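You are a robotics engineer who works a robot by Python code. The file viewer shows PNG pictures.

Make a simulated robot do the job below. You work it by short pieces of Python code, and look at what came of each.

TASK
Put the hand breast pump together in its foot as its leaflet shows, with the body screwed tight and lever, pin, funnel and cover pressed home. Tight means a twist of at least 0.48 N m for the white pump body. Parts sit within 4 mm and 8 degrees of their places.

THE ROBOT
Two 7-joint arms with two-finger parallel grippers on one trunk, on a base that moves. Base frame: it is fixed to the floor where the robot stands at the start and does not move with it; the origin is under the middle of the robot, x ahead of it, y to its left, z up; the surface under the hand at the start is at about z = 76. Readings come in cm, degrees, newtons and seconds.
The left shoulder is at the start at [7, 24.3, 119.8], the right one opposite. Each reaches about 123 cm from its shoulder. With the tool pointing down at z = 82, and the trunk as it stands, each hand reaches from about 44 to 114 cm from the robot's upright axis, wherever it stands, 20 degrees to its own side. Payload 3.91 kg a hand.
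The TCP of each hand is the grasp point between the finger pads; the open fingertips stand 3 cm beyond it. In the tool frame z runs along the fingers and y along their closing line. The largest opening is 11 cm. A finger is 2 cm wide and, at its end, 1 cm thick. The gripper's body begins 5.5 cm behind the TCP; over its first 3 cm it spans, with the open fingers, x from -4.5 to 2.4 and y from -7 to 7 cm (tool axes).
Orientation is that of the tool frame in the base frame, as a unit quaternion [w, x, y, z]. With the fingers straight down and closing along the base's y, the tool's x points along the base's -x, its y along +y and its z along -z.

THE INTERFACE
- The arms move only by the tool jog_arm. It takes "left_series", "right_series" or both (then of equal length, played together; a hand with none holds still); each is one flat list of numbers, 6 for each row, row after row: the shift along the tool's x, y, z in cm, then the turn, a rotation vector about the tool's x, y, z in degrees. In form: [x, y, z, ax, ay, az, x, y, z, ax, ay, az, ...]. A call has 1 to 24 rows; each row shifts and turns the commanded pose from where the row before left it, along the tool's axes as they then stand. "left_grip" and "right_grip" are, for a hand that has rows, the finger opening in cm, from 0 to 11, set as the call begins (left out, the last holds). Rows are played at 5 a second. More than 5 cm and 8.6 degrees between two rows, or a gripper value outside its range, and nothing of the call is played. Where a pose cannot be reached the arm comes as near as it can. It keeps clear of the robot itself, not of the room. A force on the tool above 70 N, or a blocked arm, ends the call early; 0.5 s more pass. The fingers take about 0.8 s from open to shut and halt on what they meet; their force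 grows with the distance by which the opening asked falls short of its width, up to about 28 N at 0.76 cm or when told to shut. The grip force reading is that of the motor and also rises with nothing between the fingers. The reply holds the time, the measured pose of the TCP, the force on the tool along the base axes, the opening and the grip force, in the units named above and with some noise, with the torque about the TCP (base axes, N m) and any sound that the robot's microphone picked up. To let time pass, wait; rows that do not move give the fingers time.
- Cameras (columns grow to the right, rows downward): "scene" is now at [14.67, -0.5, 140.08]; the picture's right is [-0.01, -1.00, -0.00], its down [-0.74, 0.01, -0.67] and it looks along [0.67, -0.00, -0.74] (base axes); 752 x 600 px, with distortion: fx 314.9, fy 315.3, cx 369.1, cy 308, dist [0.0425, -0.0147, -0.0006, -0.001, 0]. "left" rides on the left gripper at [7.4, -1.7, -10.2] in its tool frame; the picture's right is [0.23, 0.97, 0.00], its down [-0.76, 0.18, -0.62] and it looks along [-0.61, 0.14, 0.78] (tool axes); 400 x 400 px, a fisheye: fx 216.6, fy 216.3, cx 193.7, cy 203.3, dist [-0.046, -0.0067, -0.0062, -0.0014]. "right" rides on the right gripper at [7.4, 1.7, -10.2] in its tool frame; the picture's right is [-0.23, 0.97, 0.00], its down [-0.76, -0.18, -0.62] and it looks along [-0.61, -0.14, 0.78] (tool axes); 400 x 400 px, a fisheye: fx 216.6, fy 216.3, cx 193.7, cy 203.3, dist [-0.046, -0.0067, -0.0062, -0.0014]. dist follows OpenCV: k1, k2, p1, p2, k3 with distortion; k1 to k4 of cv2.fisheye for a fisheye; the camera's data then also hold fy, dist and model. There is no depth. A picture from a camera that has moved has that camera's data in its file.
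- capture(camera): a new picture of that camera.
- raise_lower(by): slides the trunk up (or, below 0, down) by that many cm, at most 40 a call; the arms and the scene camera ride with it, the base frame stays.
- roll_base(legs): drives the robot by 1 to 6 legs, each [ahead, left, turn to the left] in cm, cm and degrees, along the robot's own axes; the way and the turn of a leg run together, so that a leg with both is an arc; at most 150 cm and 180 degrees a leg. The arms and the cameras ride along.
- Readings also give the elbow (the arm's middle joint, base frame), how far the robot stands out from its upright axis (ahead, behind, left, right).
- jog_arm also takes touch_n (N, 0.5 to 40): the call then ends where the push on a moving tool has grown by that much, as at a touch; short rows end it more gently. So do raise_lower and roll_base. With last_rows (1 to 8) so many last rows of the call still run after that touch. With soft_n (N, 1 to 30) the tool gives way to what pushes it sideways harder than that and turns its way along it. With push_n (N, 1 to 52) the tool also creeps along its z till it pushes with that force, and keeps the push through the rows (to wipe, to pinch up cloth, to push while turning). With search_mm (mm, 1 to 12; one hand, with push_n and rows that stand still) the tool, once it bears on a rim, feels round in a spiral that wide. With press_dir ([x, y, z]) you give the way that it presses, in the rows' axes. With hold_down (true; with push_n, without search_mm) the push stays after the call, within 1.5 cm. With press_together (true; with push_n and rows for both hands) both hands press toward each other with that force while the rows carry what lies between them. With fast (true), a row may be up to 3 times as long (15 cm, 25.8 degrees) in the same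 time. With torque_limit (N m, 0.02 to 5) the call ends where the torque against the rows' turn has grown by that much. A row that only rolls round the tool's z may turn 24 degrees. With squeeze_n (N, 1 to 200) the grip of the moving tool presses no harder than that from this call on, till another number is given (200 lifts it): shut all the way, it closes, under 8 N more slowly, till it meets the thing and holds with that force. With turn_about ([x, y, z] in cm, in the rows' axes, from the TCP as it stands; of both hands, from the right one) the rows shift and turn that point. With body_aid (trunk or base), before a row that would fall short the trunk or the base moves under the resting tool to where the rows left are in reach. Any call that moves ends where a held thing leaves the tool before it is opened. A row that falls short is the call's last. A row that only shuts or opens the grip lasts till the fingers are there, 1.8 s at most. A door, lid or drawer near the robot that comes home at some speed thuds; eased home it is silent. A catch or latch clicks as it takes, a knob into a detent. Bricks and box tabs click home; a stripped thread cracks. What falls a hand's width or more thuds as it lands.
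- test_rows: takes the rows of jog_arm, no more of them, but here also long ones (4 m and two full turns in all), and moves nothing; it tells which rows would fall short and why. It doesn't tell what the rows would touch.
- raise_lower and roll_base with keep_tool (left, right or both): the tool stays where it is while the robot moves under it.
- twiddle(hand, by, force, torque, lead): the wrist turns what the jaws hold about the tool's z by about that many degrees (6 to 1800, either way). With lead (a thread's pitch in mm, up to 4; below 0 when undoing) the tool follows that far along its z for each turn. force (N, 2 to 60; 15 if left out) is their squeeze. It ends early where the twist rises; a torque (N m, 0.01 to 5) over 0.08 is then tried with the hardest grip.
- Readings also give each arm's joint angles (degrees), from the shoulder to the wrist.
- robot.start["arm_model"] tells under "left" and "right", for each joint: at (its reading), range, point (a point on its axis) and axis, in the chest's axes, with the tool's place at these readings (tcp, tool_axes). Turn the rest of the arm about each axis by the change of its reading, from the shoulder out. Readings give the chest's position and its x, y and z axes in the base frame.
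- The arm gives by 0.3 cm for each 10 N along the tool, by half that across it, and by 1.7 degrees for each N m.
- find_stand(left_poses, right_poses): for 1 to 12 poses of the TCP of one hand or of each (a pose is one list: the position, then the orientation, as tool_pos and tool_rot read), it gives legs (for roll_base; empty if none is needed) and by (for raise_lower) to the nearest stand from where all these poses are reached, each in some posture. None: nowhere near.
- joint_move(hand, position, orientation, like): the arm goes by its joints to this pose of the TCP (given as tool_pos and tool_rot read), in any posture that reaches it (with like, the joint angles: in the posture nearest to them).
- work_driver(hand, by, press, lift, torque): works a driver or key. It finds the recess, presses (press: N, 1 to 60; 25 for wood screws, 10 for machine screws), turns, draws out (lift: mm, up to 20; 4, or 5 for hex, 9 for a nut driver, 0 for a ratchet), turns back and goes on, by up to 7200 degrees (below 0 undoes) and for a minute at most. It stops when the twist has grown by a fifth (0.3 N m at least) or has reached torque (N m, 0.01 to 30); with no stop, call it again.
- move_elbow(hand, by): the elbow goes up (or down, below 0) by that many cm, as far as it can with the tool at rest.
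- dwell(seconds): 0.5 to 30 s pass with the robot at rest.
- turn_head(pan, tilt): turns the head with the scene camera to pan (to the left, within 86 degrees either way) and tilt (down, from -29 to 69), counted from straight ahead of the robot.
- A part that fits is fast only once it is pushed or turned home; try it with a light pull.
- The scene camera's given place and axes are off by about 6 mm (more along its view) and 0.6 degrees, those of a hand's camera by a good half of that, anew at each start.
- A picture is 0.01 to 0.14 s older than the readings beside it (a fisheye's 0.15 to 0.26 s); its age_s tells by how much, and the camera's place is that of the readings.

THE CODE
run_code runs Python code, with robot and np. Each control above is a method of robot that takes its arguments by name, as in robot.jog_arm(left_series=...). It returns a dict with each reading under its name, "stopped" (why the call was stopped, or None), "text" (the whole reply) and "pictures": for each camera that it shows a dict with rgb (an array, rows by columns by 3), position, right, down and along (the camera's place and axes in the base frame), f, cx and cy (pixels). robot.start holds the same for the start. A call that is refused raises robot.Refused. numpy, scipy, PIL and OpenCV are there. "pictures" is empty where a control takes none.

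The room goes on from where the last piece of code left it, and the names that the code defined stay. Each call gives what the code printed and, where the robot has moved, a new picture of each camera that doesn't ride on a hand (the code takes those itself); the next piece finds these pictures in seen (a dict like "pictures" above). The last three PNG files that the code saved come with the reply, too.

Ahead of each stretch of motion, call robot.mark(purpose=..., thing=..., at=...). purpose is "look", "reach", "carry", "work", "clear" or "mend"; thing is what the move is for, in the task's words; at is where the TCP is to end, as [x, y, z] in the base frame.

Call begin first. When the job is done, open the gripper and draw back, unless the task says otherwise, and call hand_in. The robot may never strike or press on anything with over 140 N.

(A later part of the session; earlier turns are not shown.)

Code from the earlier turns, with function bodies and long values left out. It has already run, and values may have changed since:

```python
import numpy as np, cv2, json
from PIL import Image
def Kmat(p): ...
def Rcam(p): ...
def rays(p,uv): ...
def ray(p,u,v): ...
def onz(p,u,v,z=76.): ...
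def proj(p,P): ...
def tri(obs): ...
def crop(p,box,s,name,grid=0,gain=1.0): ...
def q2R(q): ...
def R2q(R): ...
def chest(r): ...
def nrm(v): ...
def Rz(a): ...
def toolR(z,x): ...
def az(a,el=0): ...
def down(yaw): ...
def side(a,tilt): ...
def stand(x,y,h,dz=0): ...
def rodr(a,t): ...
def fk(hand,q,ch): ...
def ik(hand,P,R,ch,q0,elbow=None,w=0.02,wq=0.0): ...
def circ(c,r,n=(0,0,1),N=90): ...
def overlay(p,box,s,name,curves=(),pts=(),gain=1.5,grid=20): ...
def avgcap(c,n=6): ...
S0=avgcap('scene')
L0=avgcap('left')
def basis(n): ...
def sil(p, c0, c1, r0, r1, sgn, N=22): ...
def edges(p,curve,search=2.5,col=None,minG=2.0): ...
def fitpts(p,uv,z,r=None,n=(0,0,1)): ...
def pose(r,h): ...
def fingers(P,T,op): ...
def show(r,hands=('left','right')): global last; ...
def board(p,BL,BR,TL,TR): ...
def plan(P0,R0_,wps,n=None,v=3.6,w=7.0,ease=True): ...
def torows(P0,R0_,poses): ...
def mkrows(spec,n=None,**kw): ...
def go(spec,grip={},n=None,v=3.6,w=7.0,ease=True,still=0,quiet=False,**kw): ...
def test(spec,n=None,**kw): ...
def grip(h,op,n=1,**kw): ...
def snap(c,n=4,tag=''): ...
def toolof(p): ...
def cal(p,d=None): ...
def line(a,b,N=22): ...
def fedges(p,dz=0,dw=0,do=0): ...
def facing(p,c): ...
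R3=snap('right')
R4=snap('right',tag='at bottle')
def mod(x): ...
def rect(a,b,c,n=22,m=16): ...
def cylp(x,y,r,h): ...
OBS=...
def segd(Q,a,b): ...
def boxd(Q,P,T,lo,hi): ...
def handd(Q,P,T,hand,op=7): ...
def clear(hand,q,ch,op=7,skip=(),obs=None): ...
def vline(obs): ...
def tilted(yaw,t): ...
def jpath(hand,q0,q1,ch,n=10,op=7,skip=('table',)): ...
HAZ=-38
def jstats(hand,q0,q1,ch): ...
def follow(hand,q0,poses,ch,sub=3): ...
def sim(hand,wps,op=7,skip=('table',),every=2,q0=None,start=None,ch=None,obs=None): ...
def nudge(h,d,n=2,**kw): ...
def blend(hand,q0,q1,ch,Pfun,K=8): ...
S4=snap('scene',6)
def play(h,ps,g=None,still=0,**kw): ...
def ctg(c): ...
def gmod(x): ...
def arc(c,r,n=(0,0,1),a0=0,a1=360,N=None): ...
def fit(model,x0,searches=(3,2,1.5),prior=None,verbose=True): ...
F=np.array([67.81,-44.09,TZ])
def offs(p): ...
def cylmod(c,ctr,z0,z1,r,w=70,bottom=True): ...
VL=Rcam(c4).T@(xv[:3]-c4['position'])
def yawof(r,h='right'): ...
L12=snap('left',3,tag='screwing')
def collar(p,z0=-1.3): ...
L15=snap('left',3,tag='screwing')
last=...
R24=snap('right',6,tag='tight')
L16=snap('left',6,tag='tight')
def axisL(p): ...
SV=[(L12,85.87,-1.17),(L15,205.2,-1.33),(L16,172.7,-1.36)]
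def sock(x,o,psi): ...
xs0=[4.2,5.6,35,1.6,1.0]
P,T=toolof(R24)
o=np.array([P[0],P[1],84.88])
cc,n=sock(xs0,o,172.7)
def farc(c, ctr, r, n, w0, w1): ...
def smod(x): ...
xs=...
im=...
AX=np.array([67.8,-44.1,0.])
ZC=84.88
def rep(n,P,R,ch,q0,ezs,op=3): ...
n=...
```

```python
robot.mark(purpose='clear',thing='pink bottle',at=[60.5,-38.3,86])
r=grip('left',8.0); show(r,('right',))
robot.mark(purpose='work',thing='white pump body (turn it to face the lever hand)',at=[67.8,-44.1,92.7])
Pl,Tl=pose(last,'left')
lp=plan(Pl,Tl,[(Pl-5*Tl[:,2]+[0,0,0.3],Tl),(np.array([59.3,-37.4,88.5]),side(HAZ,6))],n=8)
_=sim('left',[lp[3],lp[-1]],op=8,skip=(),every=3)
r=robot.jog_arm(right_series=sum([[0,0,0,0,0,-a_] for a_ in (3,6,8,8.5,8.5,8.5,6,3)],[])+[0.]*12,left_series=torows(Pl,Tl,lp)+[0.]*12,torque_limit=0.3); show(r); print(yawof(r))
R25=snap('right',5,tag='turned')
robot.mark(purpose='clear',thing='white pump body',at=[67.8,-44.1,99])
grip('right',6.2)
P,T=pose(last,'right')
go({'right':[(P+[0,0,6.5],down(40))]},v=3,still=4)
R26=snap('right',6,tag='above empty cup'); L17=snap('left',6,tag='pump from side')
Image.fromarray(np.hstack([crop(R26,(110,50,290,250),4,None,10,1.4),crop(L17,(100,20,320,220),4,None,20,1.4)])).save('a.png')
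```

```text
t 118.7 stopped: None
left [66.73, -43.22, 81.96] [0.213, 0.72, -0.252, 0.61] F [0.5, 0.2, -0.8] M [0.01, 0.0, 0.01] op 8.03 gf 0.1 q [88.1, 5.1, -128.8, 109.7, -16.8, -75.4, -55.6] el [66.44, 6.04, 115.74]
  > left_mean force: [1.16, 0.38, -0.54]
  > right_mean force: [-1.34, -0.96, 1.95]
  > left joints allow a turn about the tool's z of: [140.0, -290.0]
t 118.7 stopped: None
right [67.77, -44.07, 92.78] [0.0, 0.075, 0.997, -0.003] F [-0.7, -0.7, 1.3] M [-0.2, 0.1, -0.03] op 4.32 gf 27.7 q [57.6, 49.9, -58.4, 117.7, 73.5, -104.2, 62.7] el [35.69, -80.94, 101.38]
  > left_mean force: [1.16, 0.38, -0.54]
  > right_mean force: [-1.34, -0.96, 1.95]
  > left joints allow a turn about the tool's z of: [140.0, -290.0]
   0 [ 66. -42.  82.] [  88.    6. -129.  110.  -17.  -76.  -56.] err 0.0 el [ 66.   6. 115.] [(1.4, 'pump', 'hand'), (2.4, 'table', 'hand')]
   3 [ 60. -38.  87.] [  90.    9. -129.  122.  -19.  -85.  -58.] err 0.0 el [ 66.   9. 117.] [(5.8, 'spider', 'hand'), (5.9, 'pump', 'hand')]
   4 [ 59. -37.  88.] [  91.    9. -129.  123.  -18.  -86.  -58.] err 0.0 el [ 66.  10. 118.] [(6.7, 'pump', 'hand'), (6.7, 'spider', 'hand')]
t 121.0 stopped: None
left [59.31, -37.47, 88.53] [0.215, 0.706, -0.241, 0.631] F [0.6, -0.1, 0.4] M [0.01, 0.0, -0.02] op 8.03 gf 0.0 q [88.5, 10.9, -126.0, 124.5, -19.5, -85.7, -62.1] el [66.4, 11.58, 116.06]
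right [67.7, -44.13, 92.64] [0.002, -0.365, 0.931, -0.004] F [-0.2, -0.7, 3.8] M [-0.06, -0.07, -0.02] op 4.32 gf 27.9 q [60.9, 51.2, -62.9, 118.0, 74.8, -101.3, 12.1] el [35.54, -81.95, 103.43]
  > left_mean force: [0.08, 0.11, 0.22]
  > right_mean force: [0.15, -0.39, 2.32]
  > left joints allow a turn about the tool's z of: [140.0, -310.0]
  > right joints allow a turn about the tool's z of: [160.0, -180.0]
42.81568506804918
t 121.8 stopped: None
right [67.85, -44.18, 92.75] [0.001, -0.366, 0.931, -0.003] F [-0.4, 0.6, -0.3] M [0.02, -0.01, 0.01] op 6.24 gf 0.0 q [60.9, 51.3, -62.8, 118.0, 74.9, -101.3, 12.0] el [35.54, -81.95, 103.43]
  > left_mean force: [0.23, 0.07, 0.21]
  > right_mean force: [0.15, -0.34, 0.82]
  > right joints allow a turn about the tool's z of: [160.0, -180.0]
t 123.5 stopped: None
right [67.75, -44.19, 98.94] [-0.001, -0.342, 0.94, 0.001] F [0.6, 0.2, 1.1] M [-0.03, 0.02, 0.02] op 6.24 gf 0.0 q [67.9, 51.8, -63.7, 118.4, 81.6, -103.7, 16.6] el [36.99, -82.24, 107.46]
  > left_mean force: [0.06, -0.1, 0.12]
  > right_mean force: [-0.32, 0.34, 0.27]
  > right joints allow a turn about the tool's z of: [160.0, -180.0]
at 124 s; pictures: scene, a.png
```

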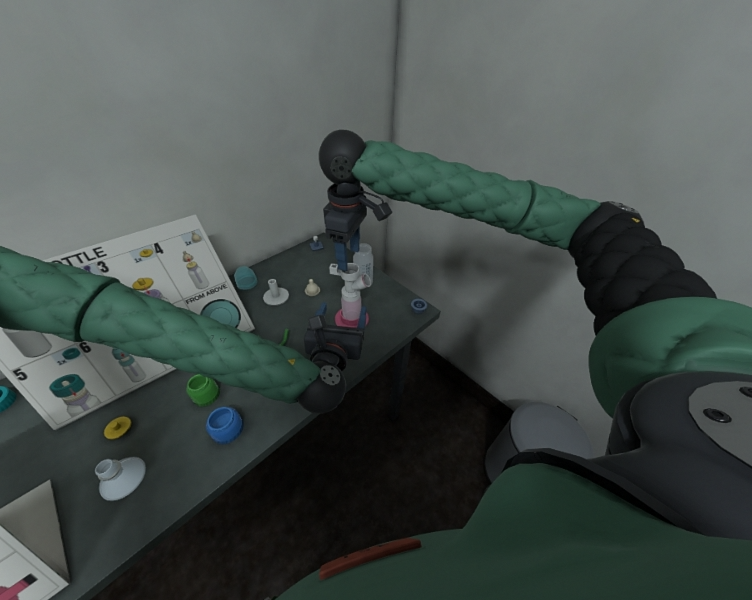

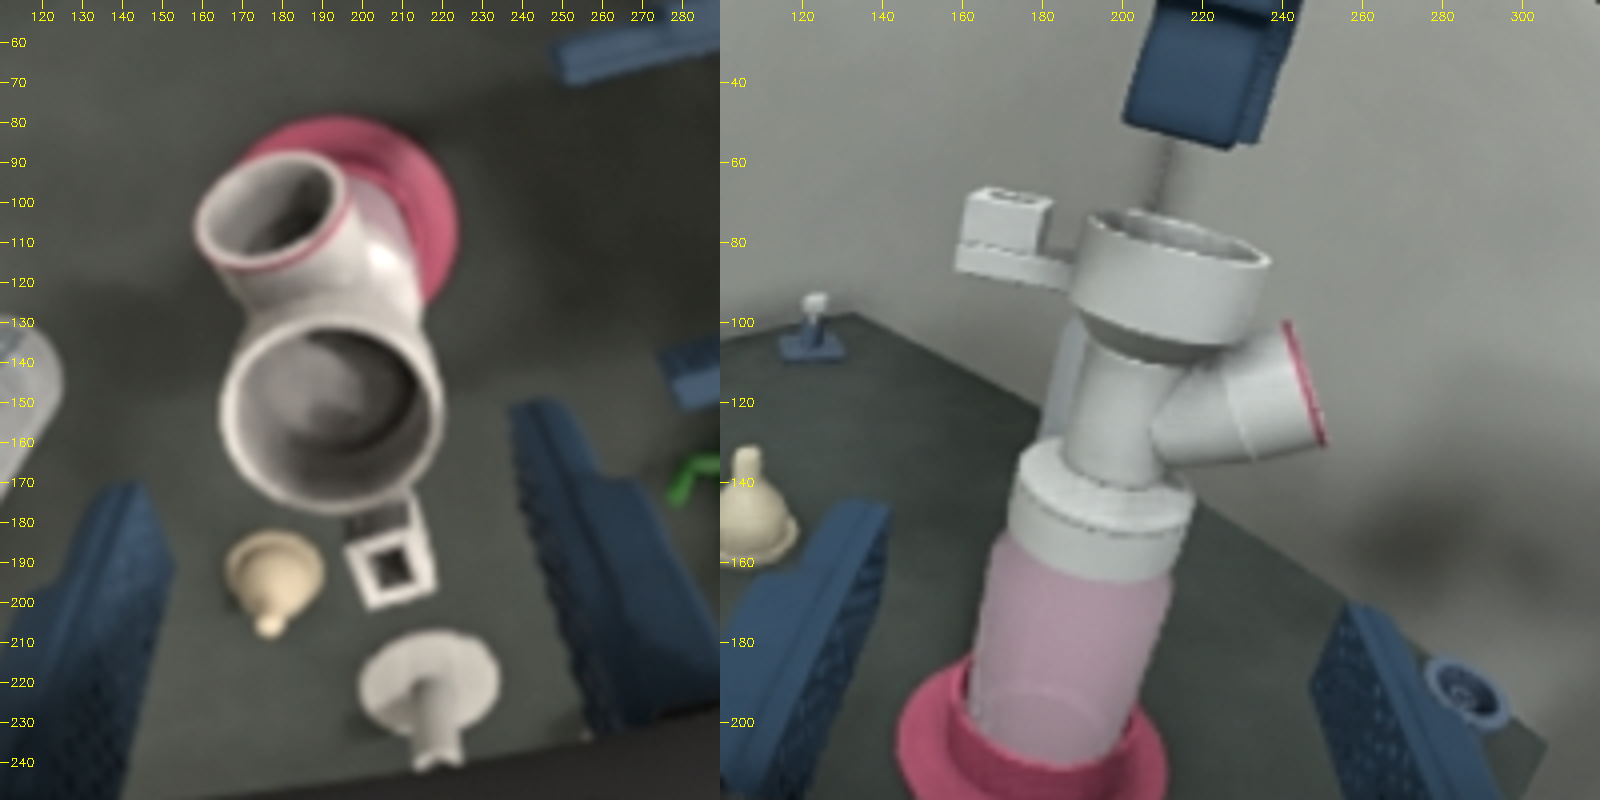

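```python
DI=np.array([61.6,-61.85,78.15]); RD=down(35)
robot.mark(purpose='reach',thing='blue diaphragm',at=[61.6,-61.85,80.5])
wp=[([65,-54,98.5],RD),([62,-61,91],None),(DI+[0,0,6.3],None)]
_=sim('right',wp+[(DI+[0,0,2.4],None)],op=6.2,every=3)
go({'right':wp},still=4)
R27=snap('right',6,tag='over diaphragm'); c=cal(R27)
xd=fit(lambda x:[(c,arc(x[:3],x[3],a0=35-110,a1=35+110)),(cal(R4),arc(x[:3],x[3],a0=-110,a1=110)),(cal(R3),arc(x[:3],x[3],a0=-110,a1=110)),(cal(L17),arc(x[:3],x[3],a0=200,a1=340))],[*DI,2.18],searches=(2.5,1.5,1.2))
xd2=fit(lambda x:[(c,arc([x[0],x[1],xd[2]],x[2],a0=35-110,a1=35+110)),(c,arc([x[0],x[1],xd[2]],x[3]))],[*xd[:2],2.18,1.5],searches=(2,1.2))
_=overlay(c,(140,110,250,200),10,'a.png',[arc(np.r_[xd2[:2],xd[2]],xd2[2]),arc(np.r_[xd2[:2],xd[2]],xd2[3])],gain=1.6,grid=10)
```

```text
0 [ 67. -46.  99.] [  67.   53.  -64.  117.   81. -103.   15.] err 0.0 el [ 36. -83. 107.] [(3.9, 'pump', 'hand'), (10.0, 'clearbottle', 'hand')]
   3 [ 65. -55.  98.] [  65.   63.  -62.  118.   82. -100.   11.] err 0.0 el [ 28. -88. 109.] [(6.6, 'pump', 'hand'), (10.0, 'clearbottle', 'hand')]
   6 [ 62. -61.  91.] [ 58.  70. -64. 118.  79. -92.   5.] err 0.0 el [ 21. -90. 110.] [(9.6, 'pump', 'hand'), (10.2, 'rightwall', 'upper')]
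   9 [ 62. -62.  82.] [ 53.  70. -67. 115.  73. -84.   3.] err 0.0 el [ 20. -90. 107.] [(9.1, 'pump', 'hand'), (10.5, 'clearbottle', 'hand')]
   10 [ 62. -62.  81.] [ 52.  69. -68. 115.  73. -83.   3.] err 0.0 el [ 21. -90. 107.] [(9.0, 'pump', 'hand'), (10.5, 'clearbottle', 'hand')]
t 126.4 stopped: None
right [61.59, -61.74, 84.6] [-0.002, -0.301, 0.954, -0.002] F [0.0, 0.2, 0.1] M [0.0, -0.01, 0.01] op 6.24 gf 0.0 q [54.0, 70.5, -65.9, 117.9, 74.5, -86.6, 4.6] el [20.11, -90.02, 108.47]
  > left_mean force: [0.29, 0.05, 0.19]
  > right_mean force: [0.05, -0.29, 0.0]
  > right joints allow a turn about the tool's z of: [170.0, -170.0]
fit [ 61.6  -61.91  78.09   2.19] rms 0.45 n [14, 44, 44, 11]
fit [ 61.31 -62.04   2.18   1.5 ] rms 0.18 n [44, 72]
at 126 s; pictures: scene, a.png
```

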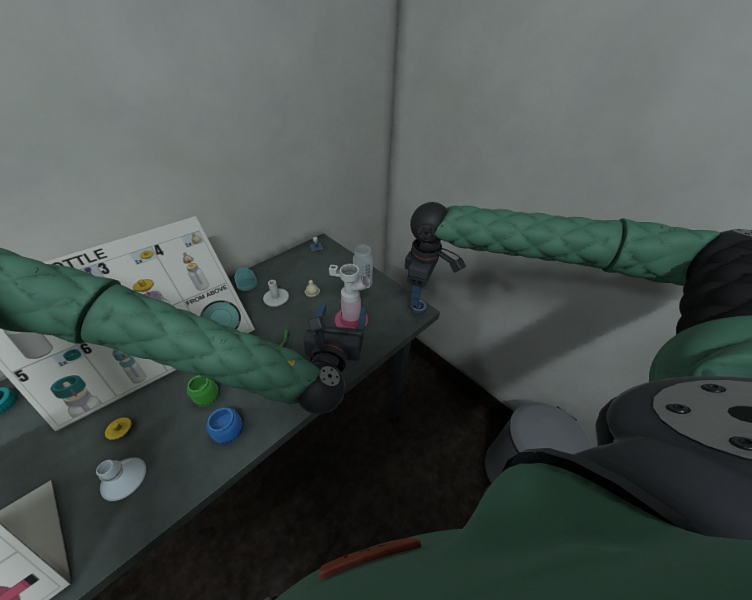

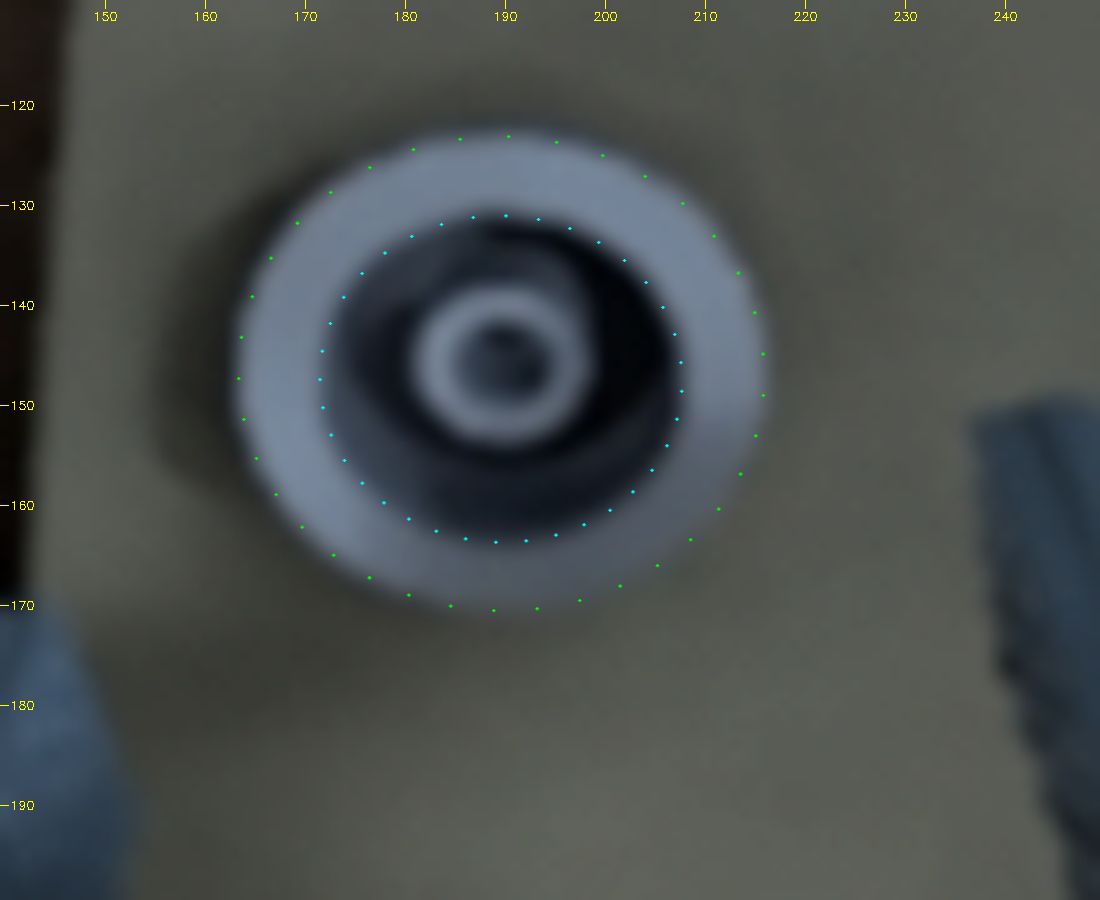

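```python
r=robot.dwell(seconds=0.5); show(r,('right',))
R28=snap('right',6,tag='over diaphragm 2'); c=cal(R28)
xd2=fit(lambda x:[(c,arc([x[0],x[1],78.09],x[2],a0=35-110,a1=35+110)),(c,arc([x[0],x[1],78.09],x[3]))],[61.35,-62,2.18,1.5],searches=(3,2,1.2))
for p in (R27,R28): print(toolof(p)[0].round(2),p['position'],p['along'],offs(p).round(2))
P,T=toolof(R28); print('in tool',(T.T@(np.r_[xd2[:2],78.09]-P)).round(2))
a_=cv2.cvtColor(R27['rgb'],cv2.COLOR_RGB2GRAY).astype(np.float32)[110:180,150:230]; b_=cv2.cvtColor(R28['rgb'],cv2.COLOR_RGB2GRAY).astype(np.float32)[110:180,150:230]
print(cv2.findTransformECC(a_,b_,np.eye(2,3,dtype=np.float32),cv2.MOTION_TRANSLATION)[1][:,2])
_=overlay(c,(0,0,400,280),3,'a.png',[arc(F+[0,0,.3],4.59),arc(np.r_[xd2[:2],78.09],2.18)],[[58.0,-66.9,76.1]],gain=1.6)
```

```text
t 126.9 stopped: None
right [61.6, -61.72, 84.61] [-0.002, -0.301, 0.954, -0.002] F [-0.1, 0.2, -0.2] M [-0.03, -0.03, -0.01] op 6.24 gf 0.1 q [54.0, 70.5, -65.9, 117.9, 74.5, -86.6, 4.6] el [20.42, -90.3, 108.38]
  > left_mean force: [0.23, -0.33, -0.32]
  > right_mean force: [0.49, 0.76, -0.43]
fit [ 61.29 -62.03   2.18   1.5 ] rms 0.18 n [44, 72]
[ 61.41 -61.69  84.65] [ 54.44 -64.44  94.88] [ 0.5761  0.2276 -0.7851] [ 0.18 -0.05 -0.05]
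[ 61.41 -61.68  84.66] [ 54.44 -64.43  94.89] [ 0.5761  0.2277 -0.785 ] [ 0.19 -0.04 -0.05]
in tool [ 0.27 -0.2   6.57]
[ 0.04965562 -0.33843297]
at 127 s; pictures: scene, a.png
```

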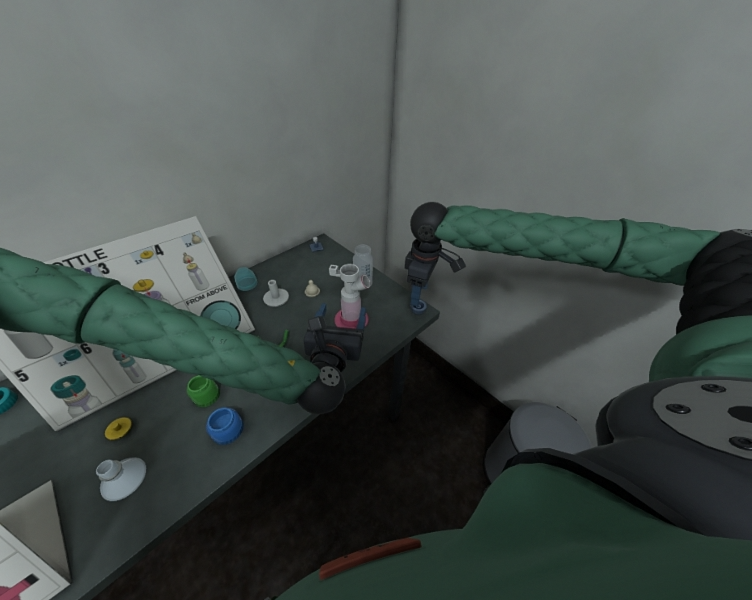

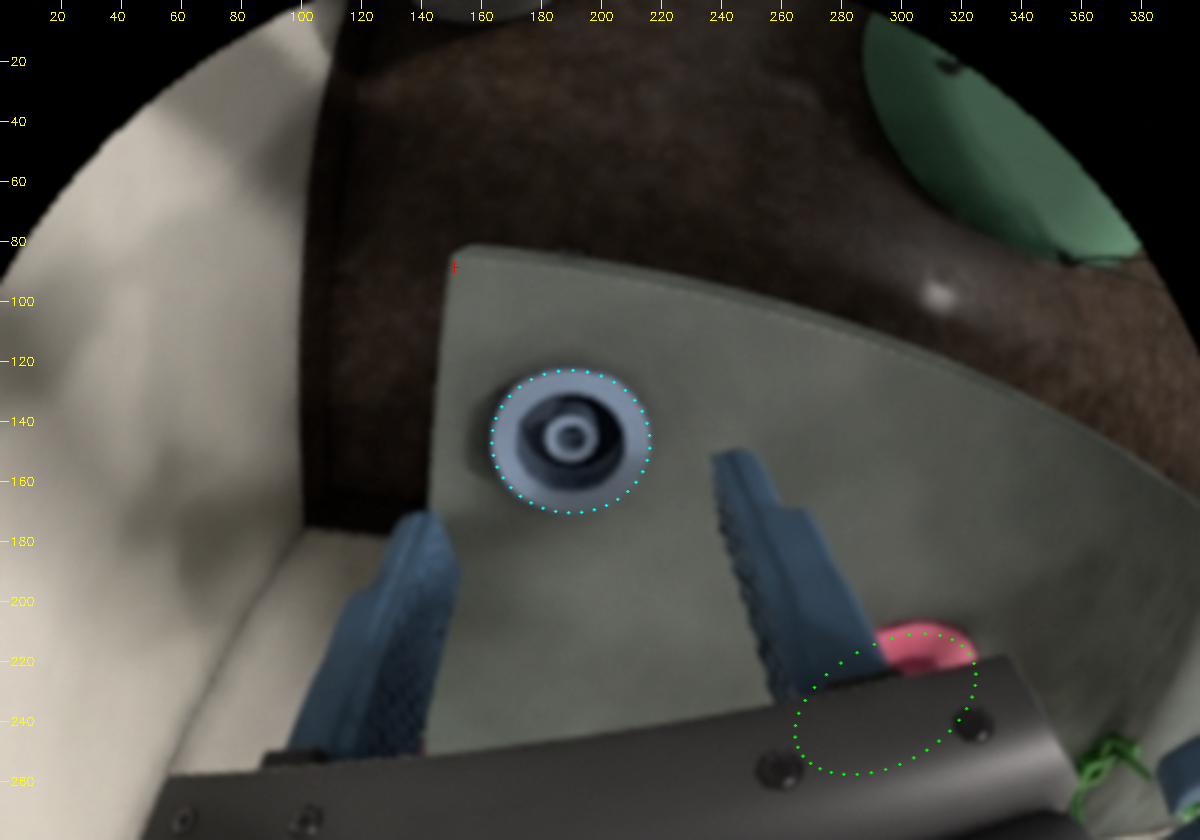

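```python
def trows(d,n,rot=(0,0,0)):
    k=np.arange(n)+0.5; wt=np.minimum(1,np.minimum(k,n-k)/1.6+0.1); wt/=wt.sum()
    return [round(float(v),4) for w_ in wt for v in np.r_[np.array(d,float)*w_,np.array(rot,float)*w_]]
def tmove(h,d,n=4,rot=(0,0,0),still=0,g=None,**kw):
    a={h+'_series':trows(d,n,rot)+[0.]*6*still}
    if g is not None: a[h+'_grip']=g
    r=robot.jog_arm(**a,**kw); show(r,(h,)); return r
def tcam(p):
    # the picture with its camera given in the hand's own tool frame
    q=cal(p); P,T=toolof(p); q=dict(q); q['position']=T.T@(q['position']-P)
    for k in ('right','down','along'): q[k]=T.T@q[k]
    return q
tmove('right',[0.27,-0.2,4.2],4,still=1)
grip('right',0,squeeze_n=10)
R29=snap('right',6,tag='diaphragm held'); c=tcam(R29)
xd=fit(lambda x:[(c,arc(x[:3],2.18,a0=-50,a1=50)),(c,arc(x[:3],2.18,a0=130,a1=230)),(c,arc(x[:3],1.5))],[0,0,2.37],searches=(3,2,1.2))
_=overlay(c,(140,130,250,220),9,'a.png',[arc(xd,2.18),arc(xd,1.5)],gain=1.8,grid=10)
```

```text
t 128.1 stopped: None
right [61.36, -62.1, 80.59] [-0.002, -0.301, 0.954, -0.002] F [0.0, -0.4, -0.2] M [-0.03, 0.0, 0.0] op 6.24 gf 0.1 q [51.2, 69.8, -67.1, 116.2, 71.8, -83.4, 3.9] el [19.98, -89.71, 107.17]
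  > right joints allow a turn about the tool's z of: [170.0, -170.0]
t 130.8 stopped: None
right [61.38, -62.09, 80.61] [-0.002, -0.301, 0.954, -0.001] F [-0.3, 2.6, 2.7] M [0.03, -0.05, 0.01] op 4.24 gf 8.2 q [51.1, 69.9, -67.0, 116.1, 72.0, -83.2, 3.7] el [19.98, -89.71, 107.17]
  > left_mean force: [-0.07, 0.06, -0.08]
  > right_mean force: [0.01, 0.19, 0.28]
  > right joints allow a turn about the tool's z of: [170.0, -170.0]
fit [-0.02  0.02  2.37] rms 0.31 n [22, 22, 69]
at 131 s; pictures: scene, a.png
```

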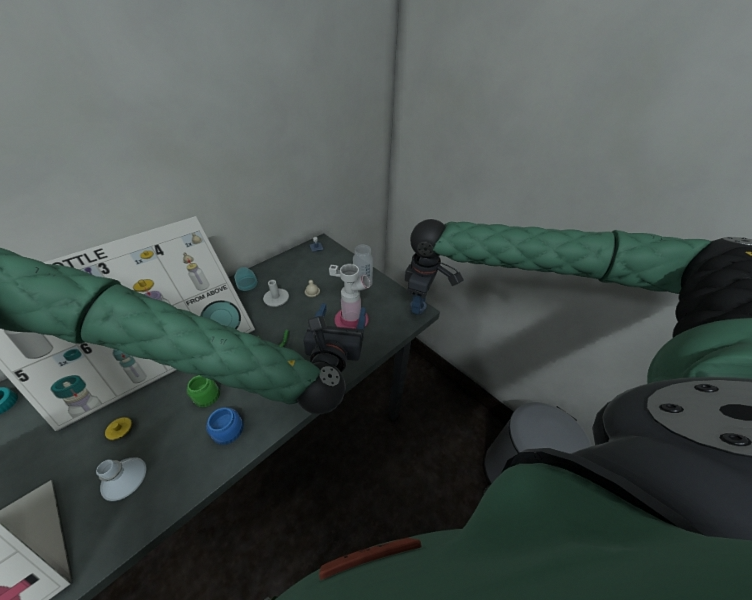

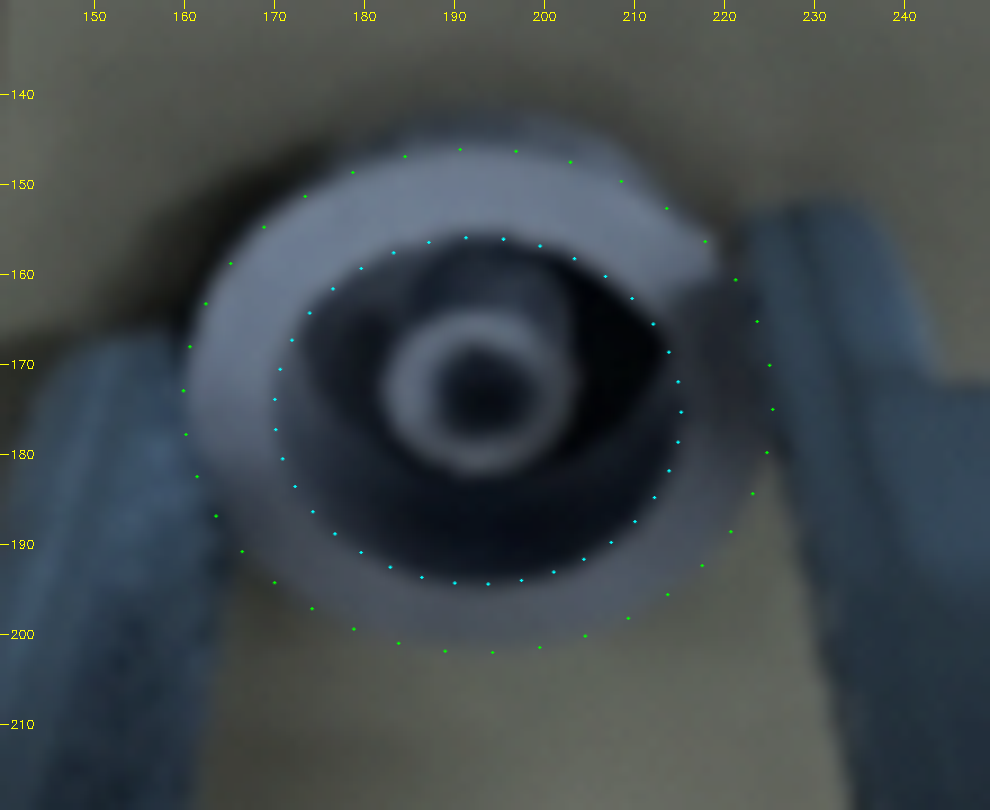

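```python
robot.mark(purpose='carry',thing='blue diaphragm',at=[67.8,-44.15,96.3])
go({'right':[([61.7,-61.3,90],RD),([64,-55,99.5],None),([67,-46.5,100.5],None),([67.78,-44.17,99.0],None)]},still=5)
R30=snap('right',6,tag='diaphragm over cup'); L18=snap('left',6,tag='diaphragm over cup')
c=tcam(R30); cl=cal(L18); P,T=toolof(R30)
a=overlay(c,(130,80,260,220),7,None,[arc([0,0,5.55],2.2),arc([0,0,5.55],1.95),arc(xd,2.18)],gain=1.5,grid=10)
b=overlay(cl,(160,20,270,120),9,None,[arc([67.8,-44.15,93.45],2.2),arc(P+T@[0,0,4.45],1.8),arc(P+T@xd,2.18)],gain=1.5,grid=10)
Image.fromarray(np.hstack([a[:900],b])).save('a.png')
```

```text
t 134.1 stopped: None
right [67.86, -44.31, 98.76] [0.003, -0.301, 0.954, -0.002] F [0.3, 0.4, 0.2] M [0.03, -0.02, 0.0] op 4.24 gf 8.0 q [67.2, 51.8, -63.2, 118.5, 80.6, -103.5, 21.3] el [36.73, -82.16, 107.39]
  > left_mean force: [0.04, 0.01, -0.16]
  > right_mean force: [0.16, -0.09, -0.11]
  > right joints allow a turn about the tool's z of: [150.0, -190.0]
at 134 s; pictures: scene, a.png
```

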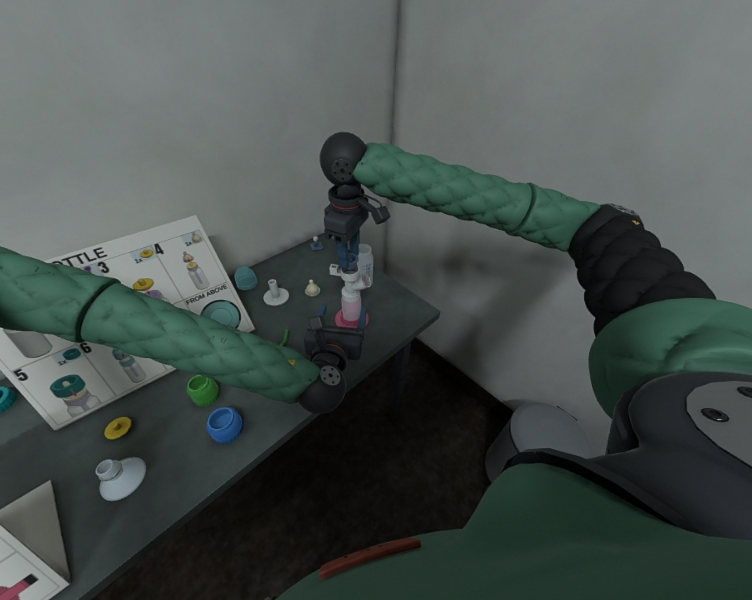

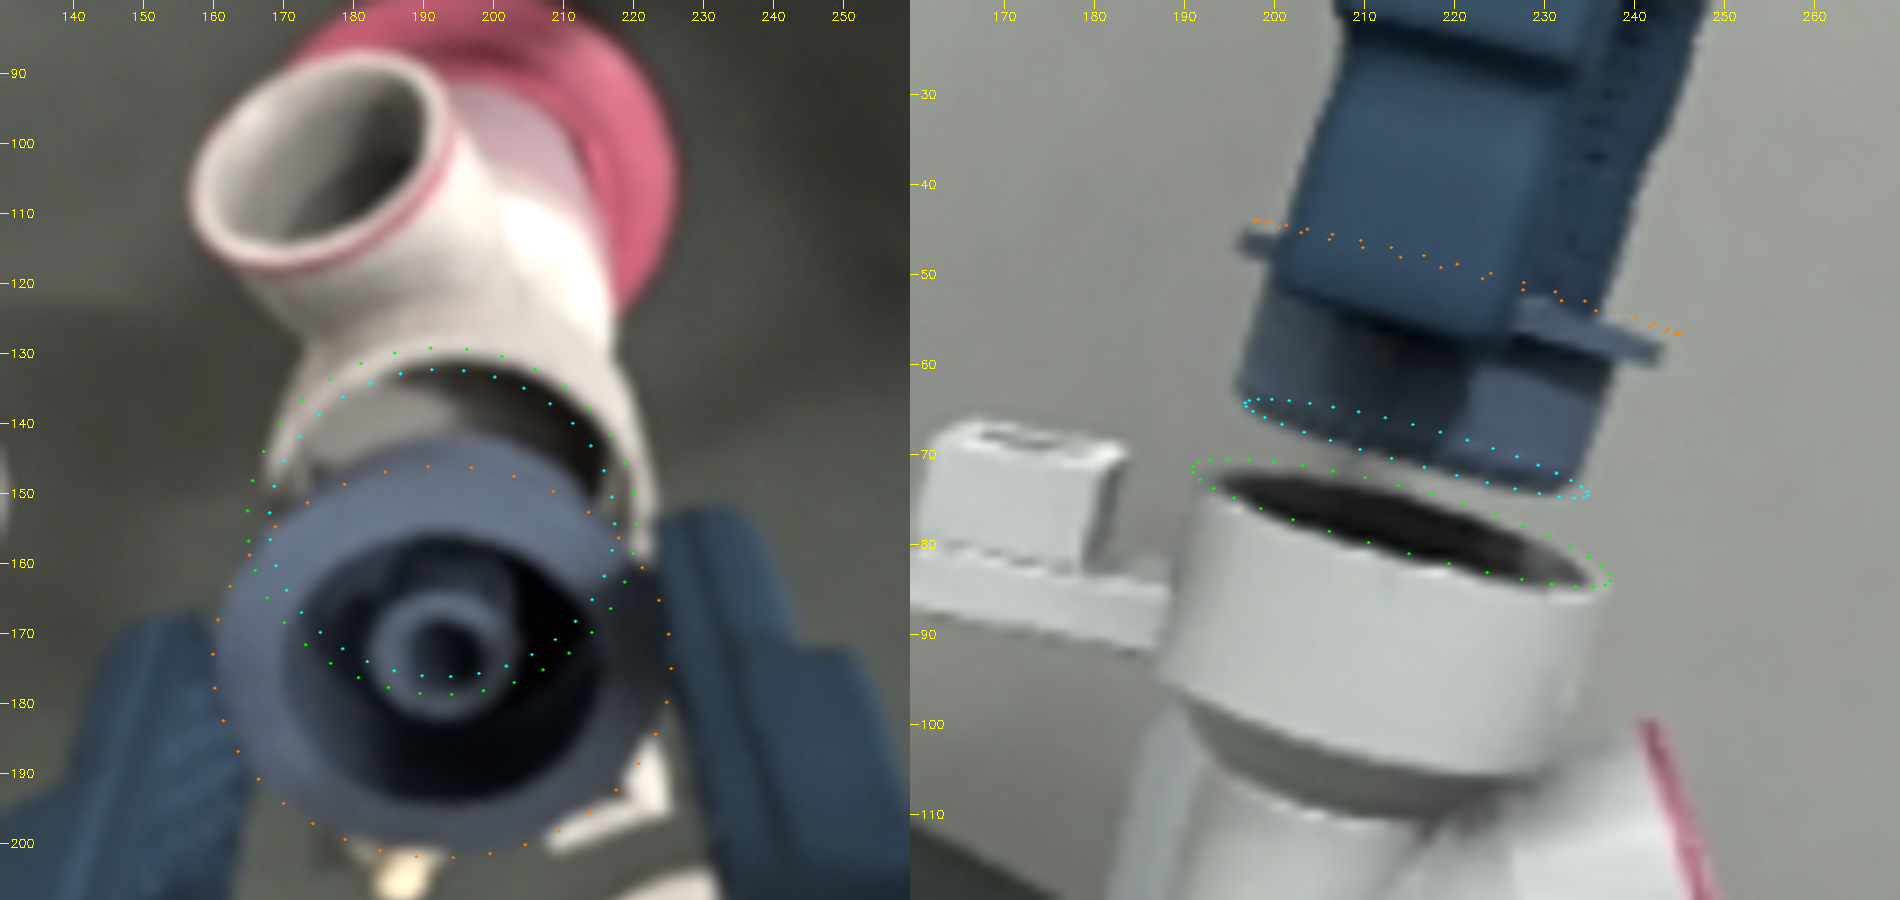

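```python
xr=fit(lambda x:[(c,arc([x[0],x[1],5.35],x[2],a0=-85,a1=85))],[0.1,0.12,1.95],searches=(2.5,1.5,1.2))
aL=facing(cl,[67.8,-44.15]); e=az(aL+90)
x1=fit(lambda x:cylmod(cl,np.array([67.8,-44.15,0])+x[0]*e,91.5,93.1,x[1],bottom=False),[0,2.2],searches=(2.5,1.5))
x2=fit(lambda x:cylmod(cl,np.array([67.8,-44.15,0])+x[0]*e,94.4,95.6,x[1],bottom=False),[0,1.8],searches=(2.5,1.5))
d=(x1[0]-x2[0])*e; print('cup minus diaphragm by left cam, in tool axes',(T.T@d).round(2),' e in tool',(T.T@e).round(2))
dy=xr[1]-xd[1]; et=T.T@e; dx=((x1[0]-x2[0])-et[1]*dy)/et[0]; print('dx,dy',round(dx,2),round(dy,2))
```

```text
fit [0.09 0.19 2.  ] rms 0.11 n [29]
fit [0.06 2.18] rms 0.33 n [11, 20]
fit [-0.19  1.79] rms 0.11 n [22, 22]
cup minus diaphragm by left cam, in tool axes [ 0.25 -0.05 -0.  ]  e in tool [ 0.98 -0.19 -0.01]
dx,dy 0.29 0.17
at 134 s; pictures: none, as the robot has not moved
```

```python
r=robot.jog_arm(right_series=[0.22,0.17,0.3,0,0,0]+[0,0,0.4,0,0,0]*5+[0.]*12,touch_n=3); show(r,('right',))
L19=snap('left',5,tag='diaphragm in cup')
_=crop(L19,(160,30,270,130),8,'a.png',10,1.5)
```

```text
t 135.9 stopped: None
right [67.5, -44.15, 96.65] [0.003, -0.301, 0.954, -0.002] F [0.4, -0.7, -0.3] M [0.0, 0.0, 0.0] op 4.24 gf 8.3 q [66.1, 52.3, -64.7, 118.8, 79.2, -101.7, 21.2] el [35.93, -82.57, 106.59]
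  > left_mean force: [0.25, -0.18, -0.01]
  > right_mean force: [0.12, 0.5, -0.39]
  > right joints allow a turn about the tool's z of: [150.0, -190.0]
at 136 s; pictures: scene, a.png
```

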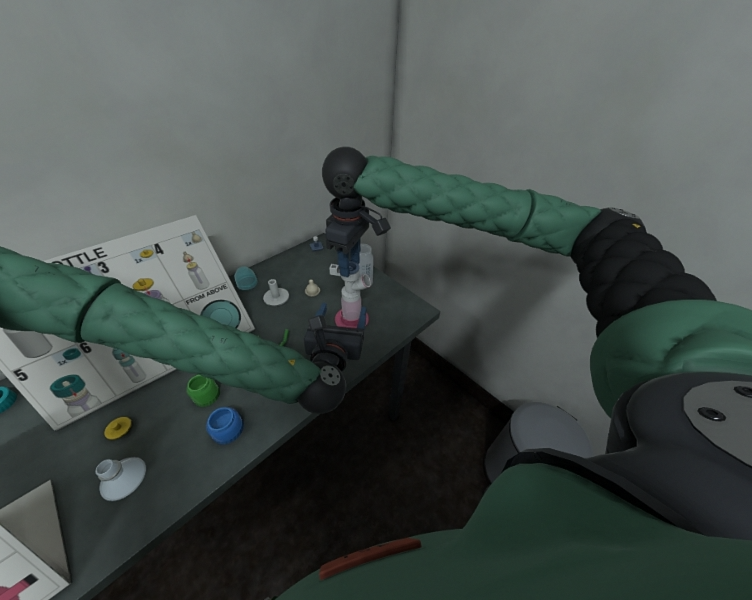

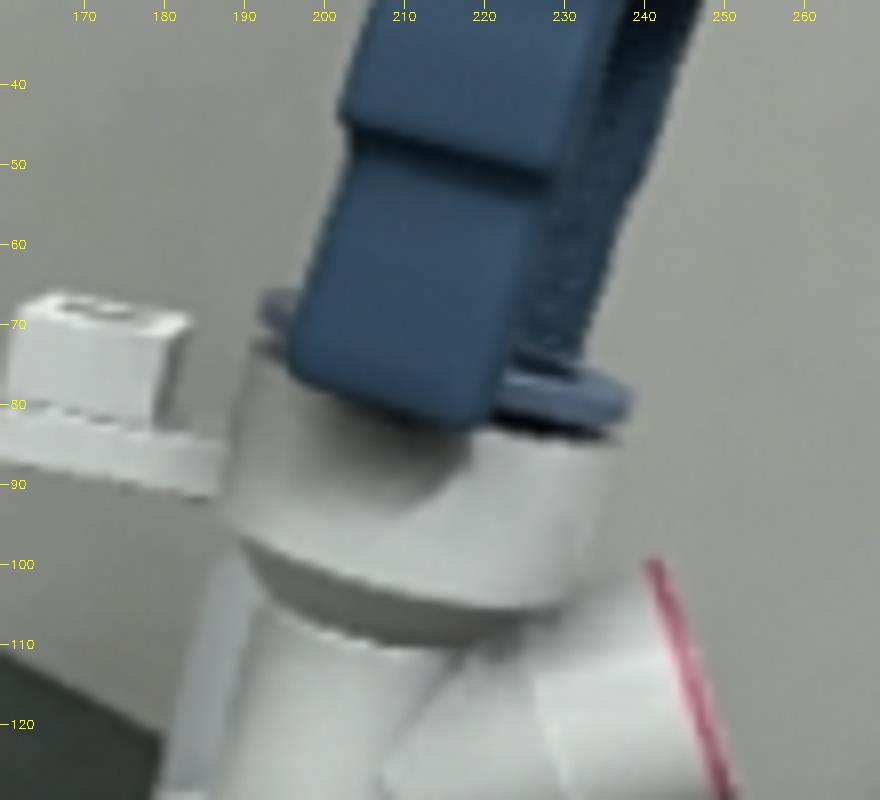

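```python
robot.mark(purpose='clear',thing='blue diaphragm',at=[69,-43,104])
grip('right',6.0)
go({'right':[([67.6,-44.1,99.5],RD),([69.0,-43.0,103.5],down(44))]},v=2.6,still=4)
R31=snap('right',6,tag='diaphragm seated'); L20=snap('left',8,tag='diaphragm seated')
Image.fromarray(np.hstack([crop(R31,(140,70,250,200),7,None,10,1.4),crop(L20,(150,20,260,150),7,None,10,1.4)])).save('a.png')
```

```text
t 136.7 stopped: None
right [67.49, -44.14, 96.6] [0.003, -0.301, 0.954, -0.001] F [-0.1, 0.1, -0.7] M [0.01, 0.0, -0.04] op 6.04 gf 0.0 q [66.0, 52.3, -64.7, 118.8, 79.2, -101.7, 21.2] el [35.93, -82.57, 106.59]
  > left_mean force: [0.0, -0.01, -0.13]
  > right_mean force: [0.02, 0.25, 0.0]
  > right joints allow a turn about the tool's z of: [150.0, -190.0]
t 138.6 stopped: None
right [69.17, -43.17, 103.37] [-0.002, -0.372, 0.928, 0.0] F [0.3, 0.3, 0.2] M [-0.02, -0.01, 0.03] op 6.04 gf 0.1 q [73.7, 50.4, -66.0, 116.6, 85.3, -104.6, 13.8] el [39.25, -81.63, 111.16]
  > left_mean force: [0.31, 0.34, -0.11]
  > right_mean force: [0.11, 0.12, -0.06]
  > right joints allow a turn about the tool's z of: [160.0, -180.0]
at 139 s; pictures: scene, a.png
```

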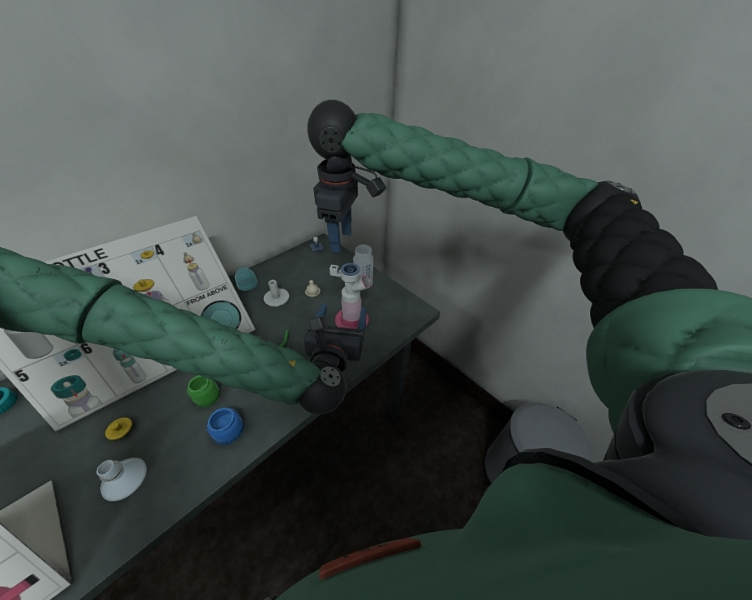

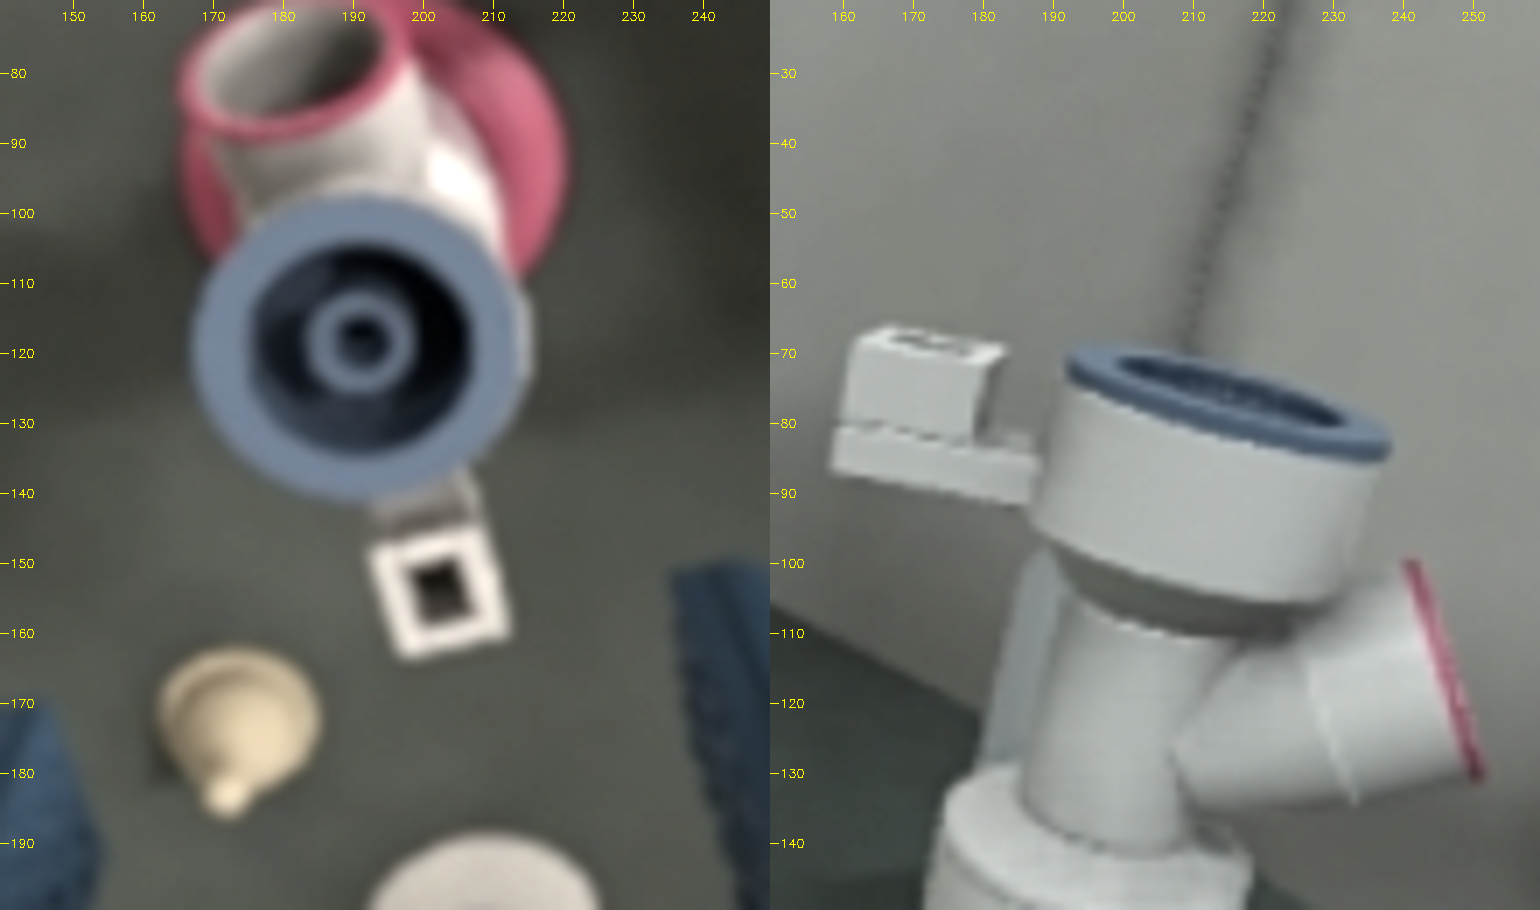

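```python
cL0=cal(L0)
for n,(u,v),z in (('knee',(361,95),77.3),('handle end',(333.5,69.5),77.3),('tip',(354.5,115.5),77.3),('peg end',(352,97.5),77.0),('cover knob',(388.3,123.7),78.5),('cover',(385,122),76.6),('orange base',(350,132),76),('orange top',(363.5,142),84),('tan base',(369.5,152),76)):
    print(n,onz(cL0,u,v,z).round(1))
print(tri([(cL0,363.5,142),(S0,200,273)]),tri([(cL0,379.5,160.5),(S0,161,271)]))
OBS['pump']=np.vstack([cylp(67.8,-44.1,2.6,9),circ([67.8,-44.1,93.5],2.2,N=12),circ([67.8,-44.1,89],1.4,N=12),[AX+4.7*az(45)+[0,0,93.3]],circ(AX+4.08*az(225)+[0,0,90.7],1.6,az(225,35),N=12)])
def ikj3(hand,P,R,ch,q0,j3):
    best=None
    for ez in np.arange(95,160,3.):
        q,ep,er,pts=ik(hand,P,R,ch,q0,ez); q0=q
        if ep<0.2 and (best is None or abs(q[2]-j3)<abs(best[0][2]-j3)): best=(q,pts)
    return best
for dz in (18,28):
  ch=stand(2.94,-13.81,-5.9,dz)
  for tl in (0,15,25):
    R=toolR(az(220,-90+tl),az(40))
    for n,P in (('lever',np.array([64.5,43,76.3])-3*R[:,2]),('cover',np.array([67,58,77])-3*R[:,2])):
      for j3 in (-120,-135):
        b=ikj3('left',P,R,ch,[80,60,-110,90,80,-50,-108],j3)
        if b: print(dz,tl,n,b[0].round(0),b[1][3].round(0),clear('left',b[0],ch,4,skip=('table',))[:2])
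```

```text
knee [66.2 42.9 77.3]
handle end [65.  32.  77.3]
tip [72.6 43.  77.3]
peg end [68.6 40.3 77. ]
cover knob [67.1 57.5 78.5]
cover [67.3 57.9 76.6]
orange base [77.4 44.9 76. ]
orange top [77.3 43.  84. ]
tan base [79.2 56.6 76. ]
(array([77.38557848, 42.95871788, 84.44688394]), [[1.0, 1.0], [1.1, 0.9]]) (array([79.00107175, 53.8773896 , 83.69111182]), [[0.8, 1.1], [1.2, 1.1]])
18 0 lever [  68.   78. -110.   98.   77.  -50. -108.] [ 31.  60. 131.] [(0.3, 'pumpleaf', 'fore'), (4.3, 'orange', 'hand')]
18 0 lever [  86.   76. -132.   98.   80.  -45. -107.] [ 33.  59. 134.] [(1.1, 'pumpleaf', 'fore'), (4.3, 'orange', 'hand')]
18 0 cover [  85.   78. -130.   83.   95.  -45. -131.] [ 31.  60. 134.] [(3.9, 'pumpleaf', 'fore'), (5.7, 'tan', 'hand')]
18 0 cover [  85.   78. -130.   83.   95.  -45. -131.] [ 31.  60. 134.] [(3.9, 'pumpleaf', 'fore'), (5.7, 'tan', 'hand')]
18 15 lever [  73.   75. -115.   90.  100.  -56. -126.] [ 34.  59. 131.] [(1.6, 'orange', 'hand'), (2.8, 'pumpleaf', 'fore')]
18 15 lever [  87.   72. -134.   90.  106.  -51. -127.] [ 36.  58. 134.] [(1.6, 'orange', 'hand'), (4.0, 'pumpleaf', 'fore')]
18 15 cover [  73.   75. -116.   73.  111.  -60. -146.] [ 34.  59. 131.] [(4.2, 'tan', 'hand'), (5.4, 'pumpleaf', 'fore')]
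18 15 cover [  87.   72. -137.   73.  120.  -55. -148.] [ 37.  58. 134.] [(4.2, 'tan', 'hand'), (6.0, 'backwall', 'hand')]
18 25 lever [  76.   71. -121.   83.  115.  -62. -135.] [ 37.  57. 131.] [(0.3, 'orange', 'hand'), (2.6, 'tan', 'hand')]
18 25 lever [  88.   68. -138.   83.  122.  -57. -138.] [ 40.  56. 134.] [(0.3, 'orange', 'hand'), (2.6, 'tan', 'hand')]
18 25 cover [  78.   69. -127.   64.  126.  -67. -155.] [ 38.  56. 131.] [(3.7, 'tan', 'hand'), (4.1, 'backwall', 'hand')]
18 25 cover [  78.   69. -127.   64.  126.  -67. -155.] [ 38.  56. 131.] [(3.7, 'tan', 'hand'), (4.1, 'backwall', 'hand')]
28 0 lever [  65.   70. -117.   89.   78.  -40. -108.] [ 36.  57. 137.] [(1.8, 'pumpleaf', 'fore'), (4.3, 'orange', 'hand')]
28 0 lever [  78.   67. -135.   89.   83.  -34. -106.] [ 40.  55. 140.] [(2.8, 'pumpleaf', 'fore'), (4.3, 'orange', 'hand')]
28 0 cover [  62.   72. -113.   73.   97.  -40. -134.] [ 34.  58. 137.] [(5.1, 'pumpleaf', 'fore'), (5.7, 'tan', 'hand')]
28 0 cover [  77.   68. -136.   73.  107.  -34. -137.] [ 38.  56. 140.] [(5.7, 'tan', 'hand'), (6.2, 'pumpleaf', 'fore')]
28 15 lever [  69.   66. -122.   80.  108.  -46. -131.] [ 39.  55. 137.] [(1.6, 'orange', 'hand'), (4.4, 'pumpleaf', 'hand')]
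28 15 lever [  80.   62. -140.   80.  118.  -40. -135.] [ 43.  53. 140.] [(1.6, 'orange', 'hand'), (4.4, 'pumpleaf', 'hand')]
28 15 cover [  71.   65. -130.   62.  127.  -50. -155.] [ 41.  54. 137.] [(4.2, 'tan', 'hand'), (6.0, 'backwall', 'hand')]
28 15 cover [  71.   65. -130.   62.  127.  -50. -155.] [ 41.  54. 137.] [(4.2, 'tan', 'hand'), (6.0, 'backwall', 'hand')]
28 25 lever [  61.   65. -112.   73.  116.  -58. -140.] [ 39.  54. 134.] [(0.3, 'orange', 'hand'), (2.6, 'tan', 'hand')]
28 25 lever [  73.   62. -130.   73.  126.  -53. -144.] [ 43.  53. 137.] [(0.3, 'orange', 'hand'), (2.6, 'tan', 'hand')]
28 25 cover [  67.   60. -127.   51.  136.  -63. -163.] [ 43.  52. 134.] [(3.7, 'tan', 'hand'), (4.1, 'backwall', 'hand')]
28 25 cover [  67.   60. -127.   51.  136.  -63. -163.] [ 43.  52. 134.] [(3.7, 'tan', 'hand'), (4.1, 'backwall', 'hand')]
at 139 s; pictures: none, as the robot has not moved
```

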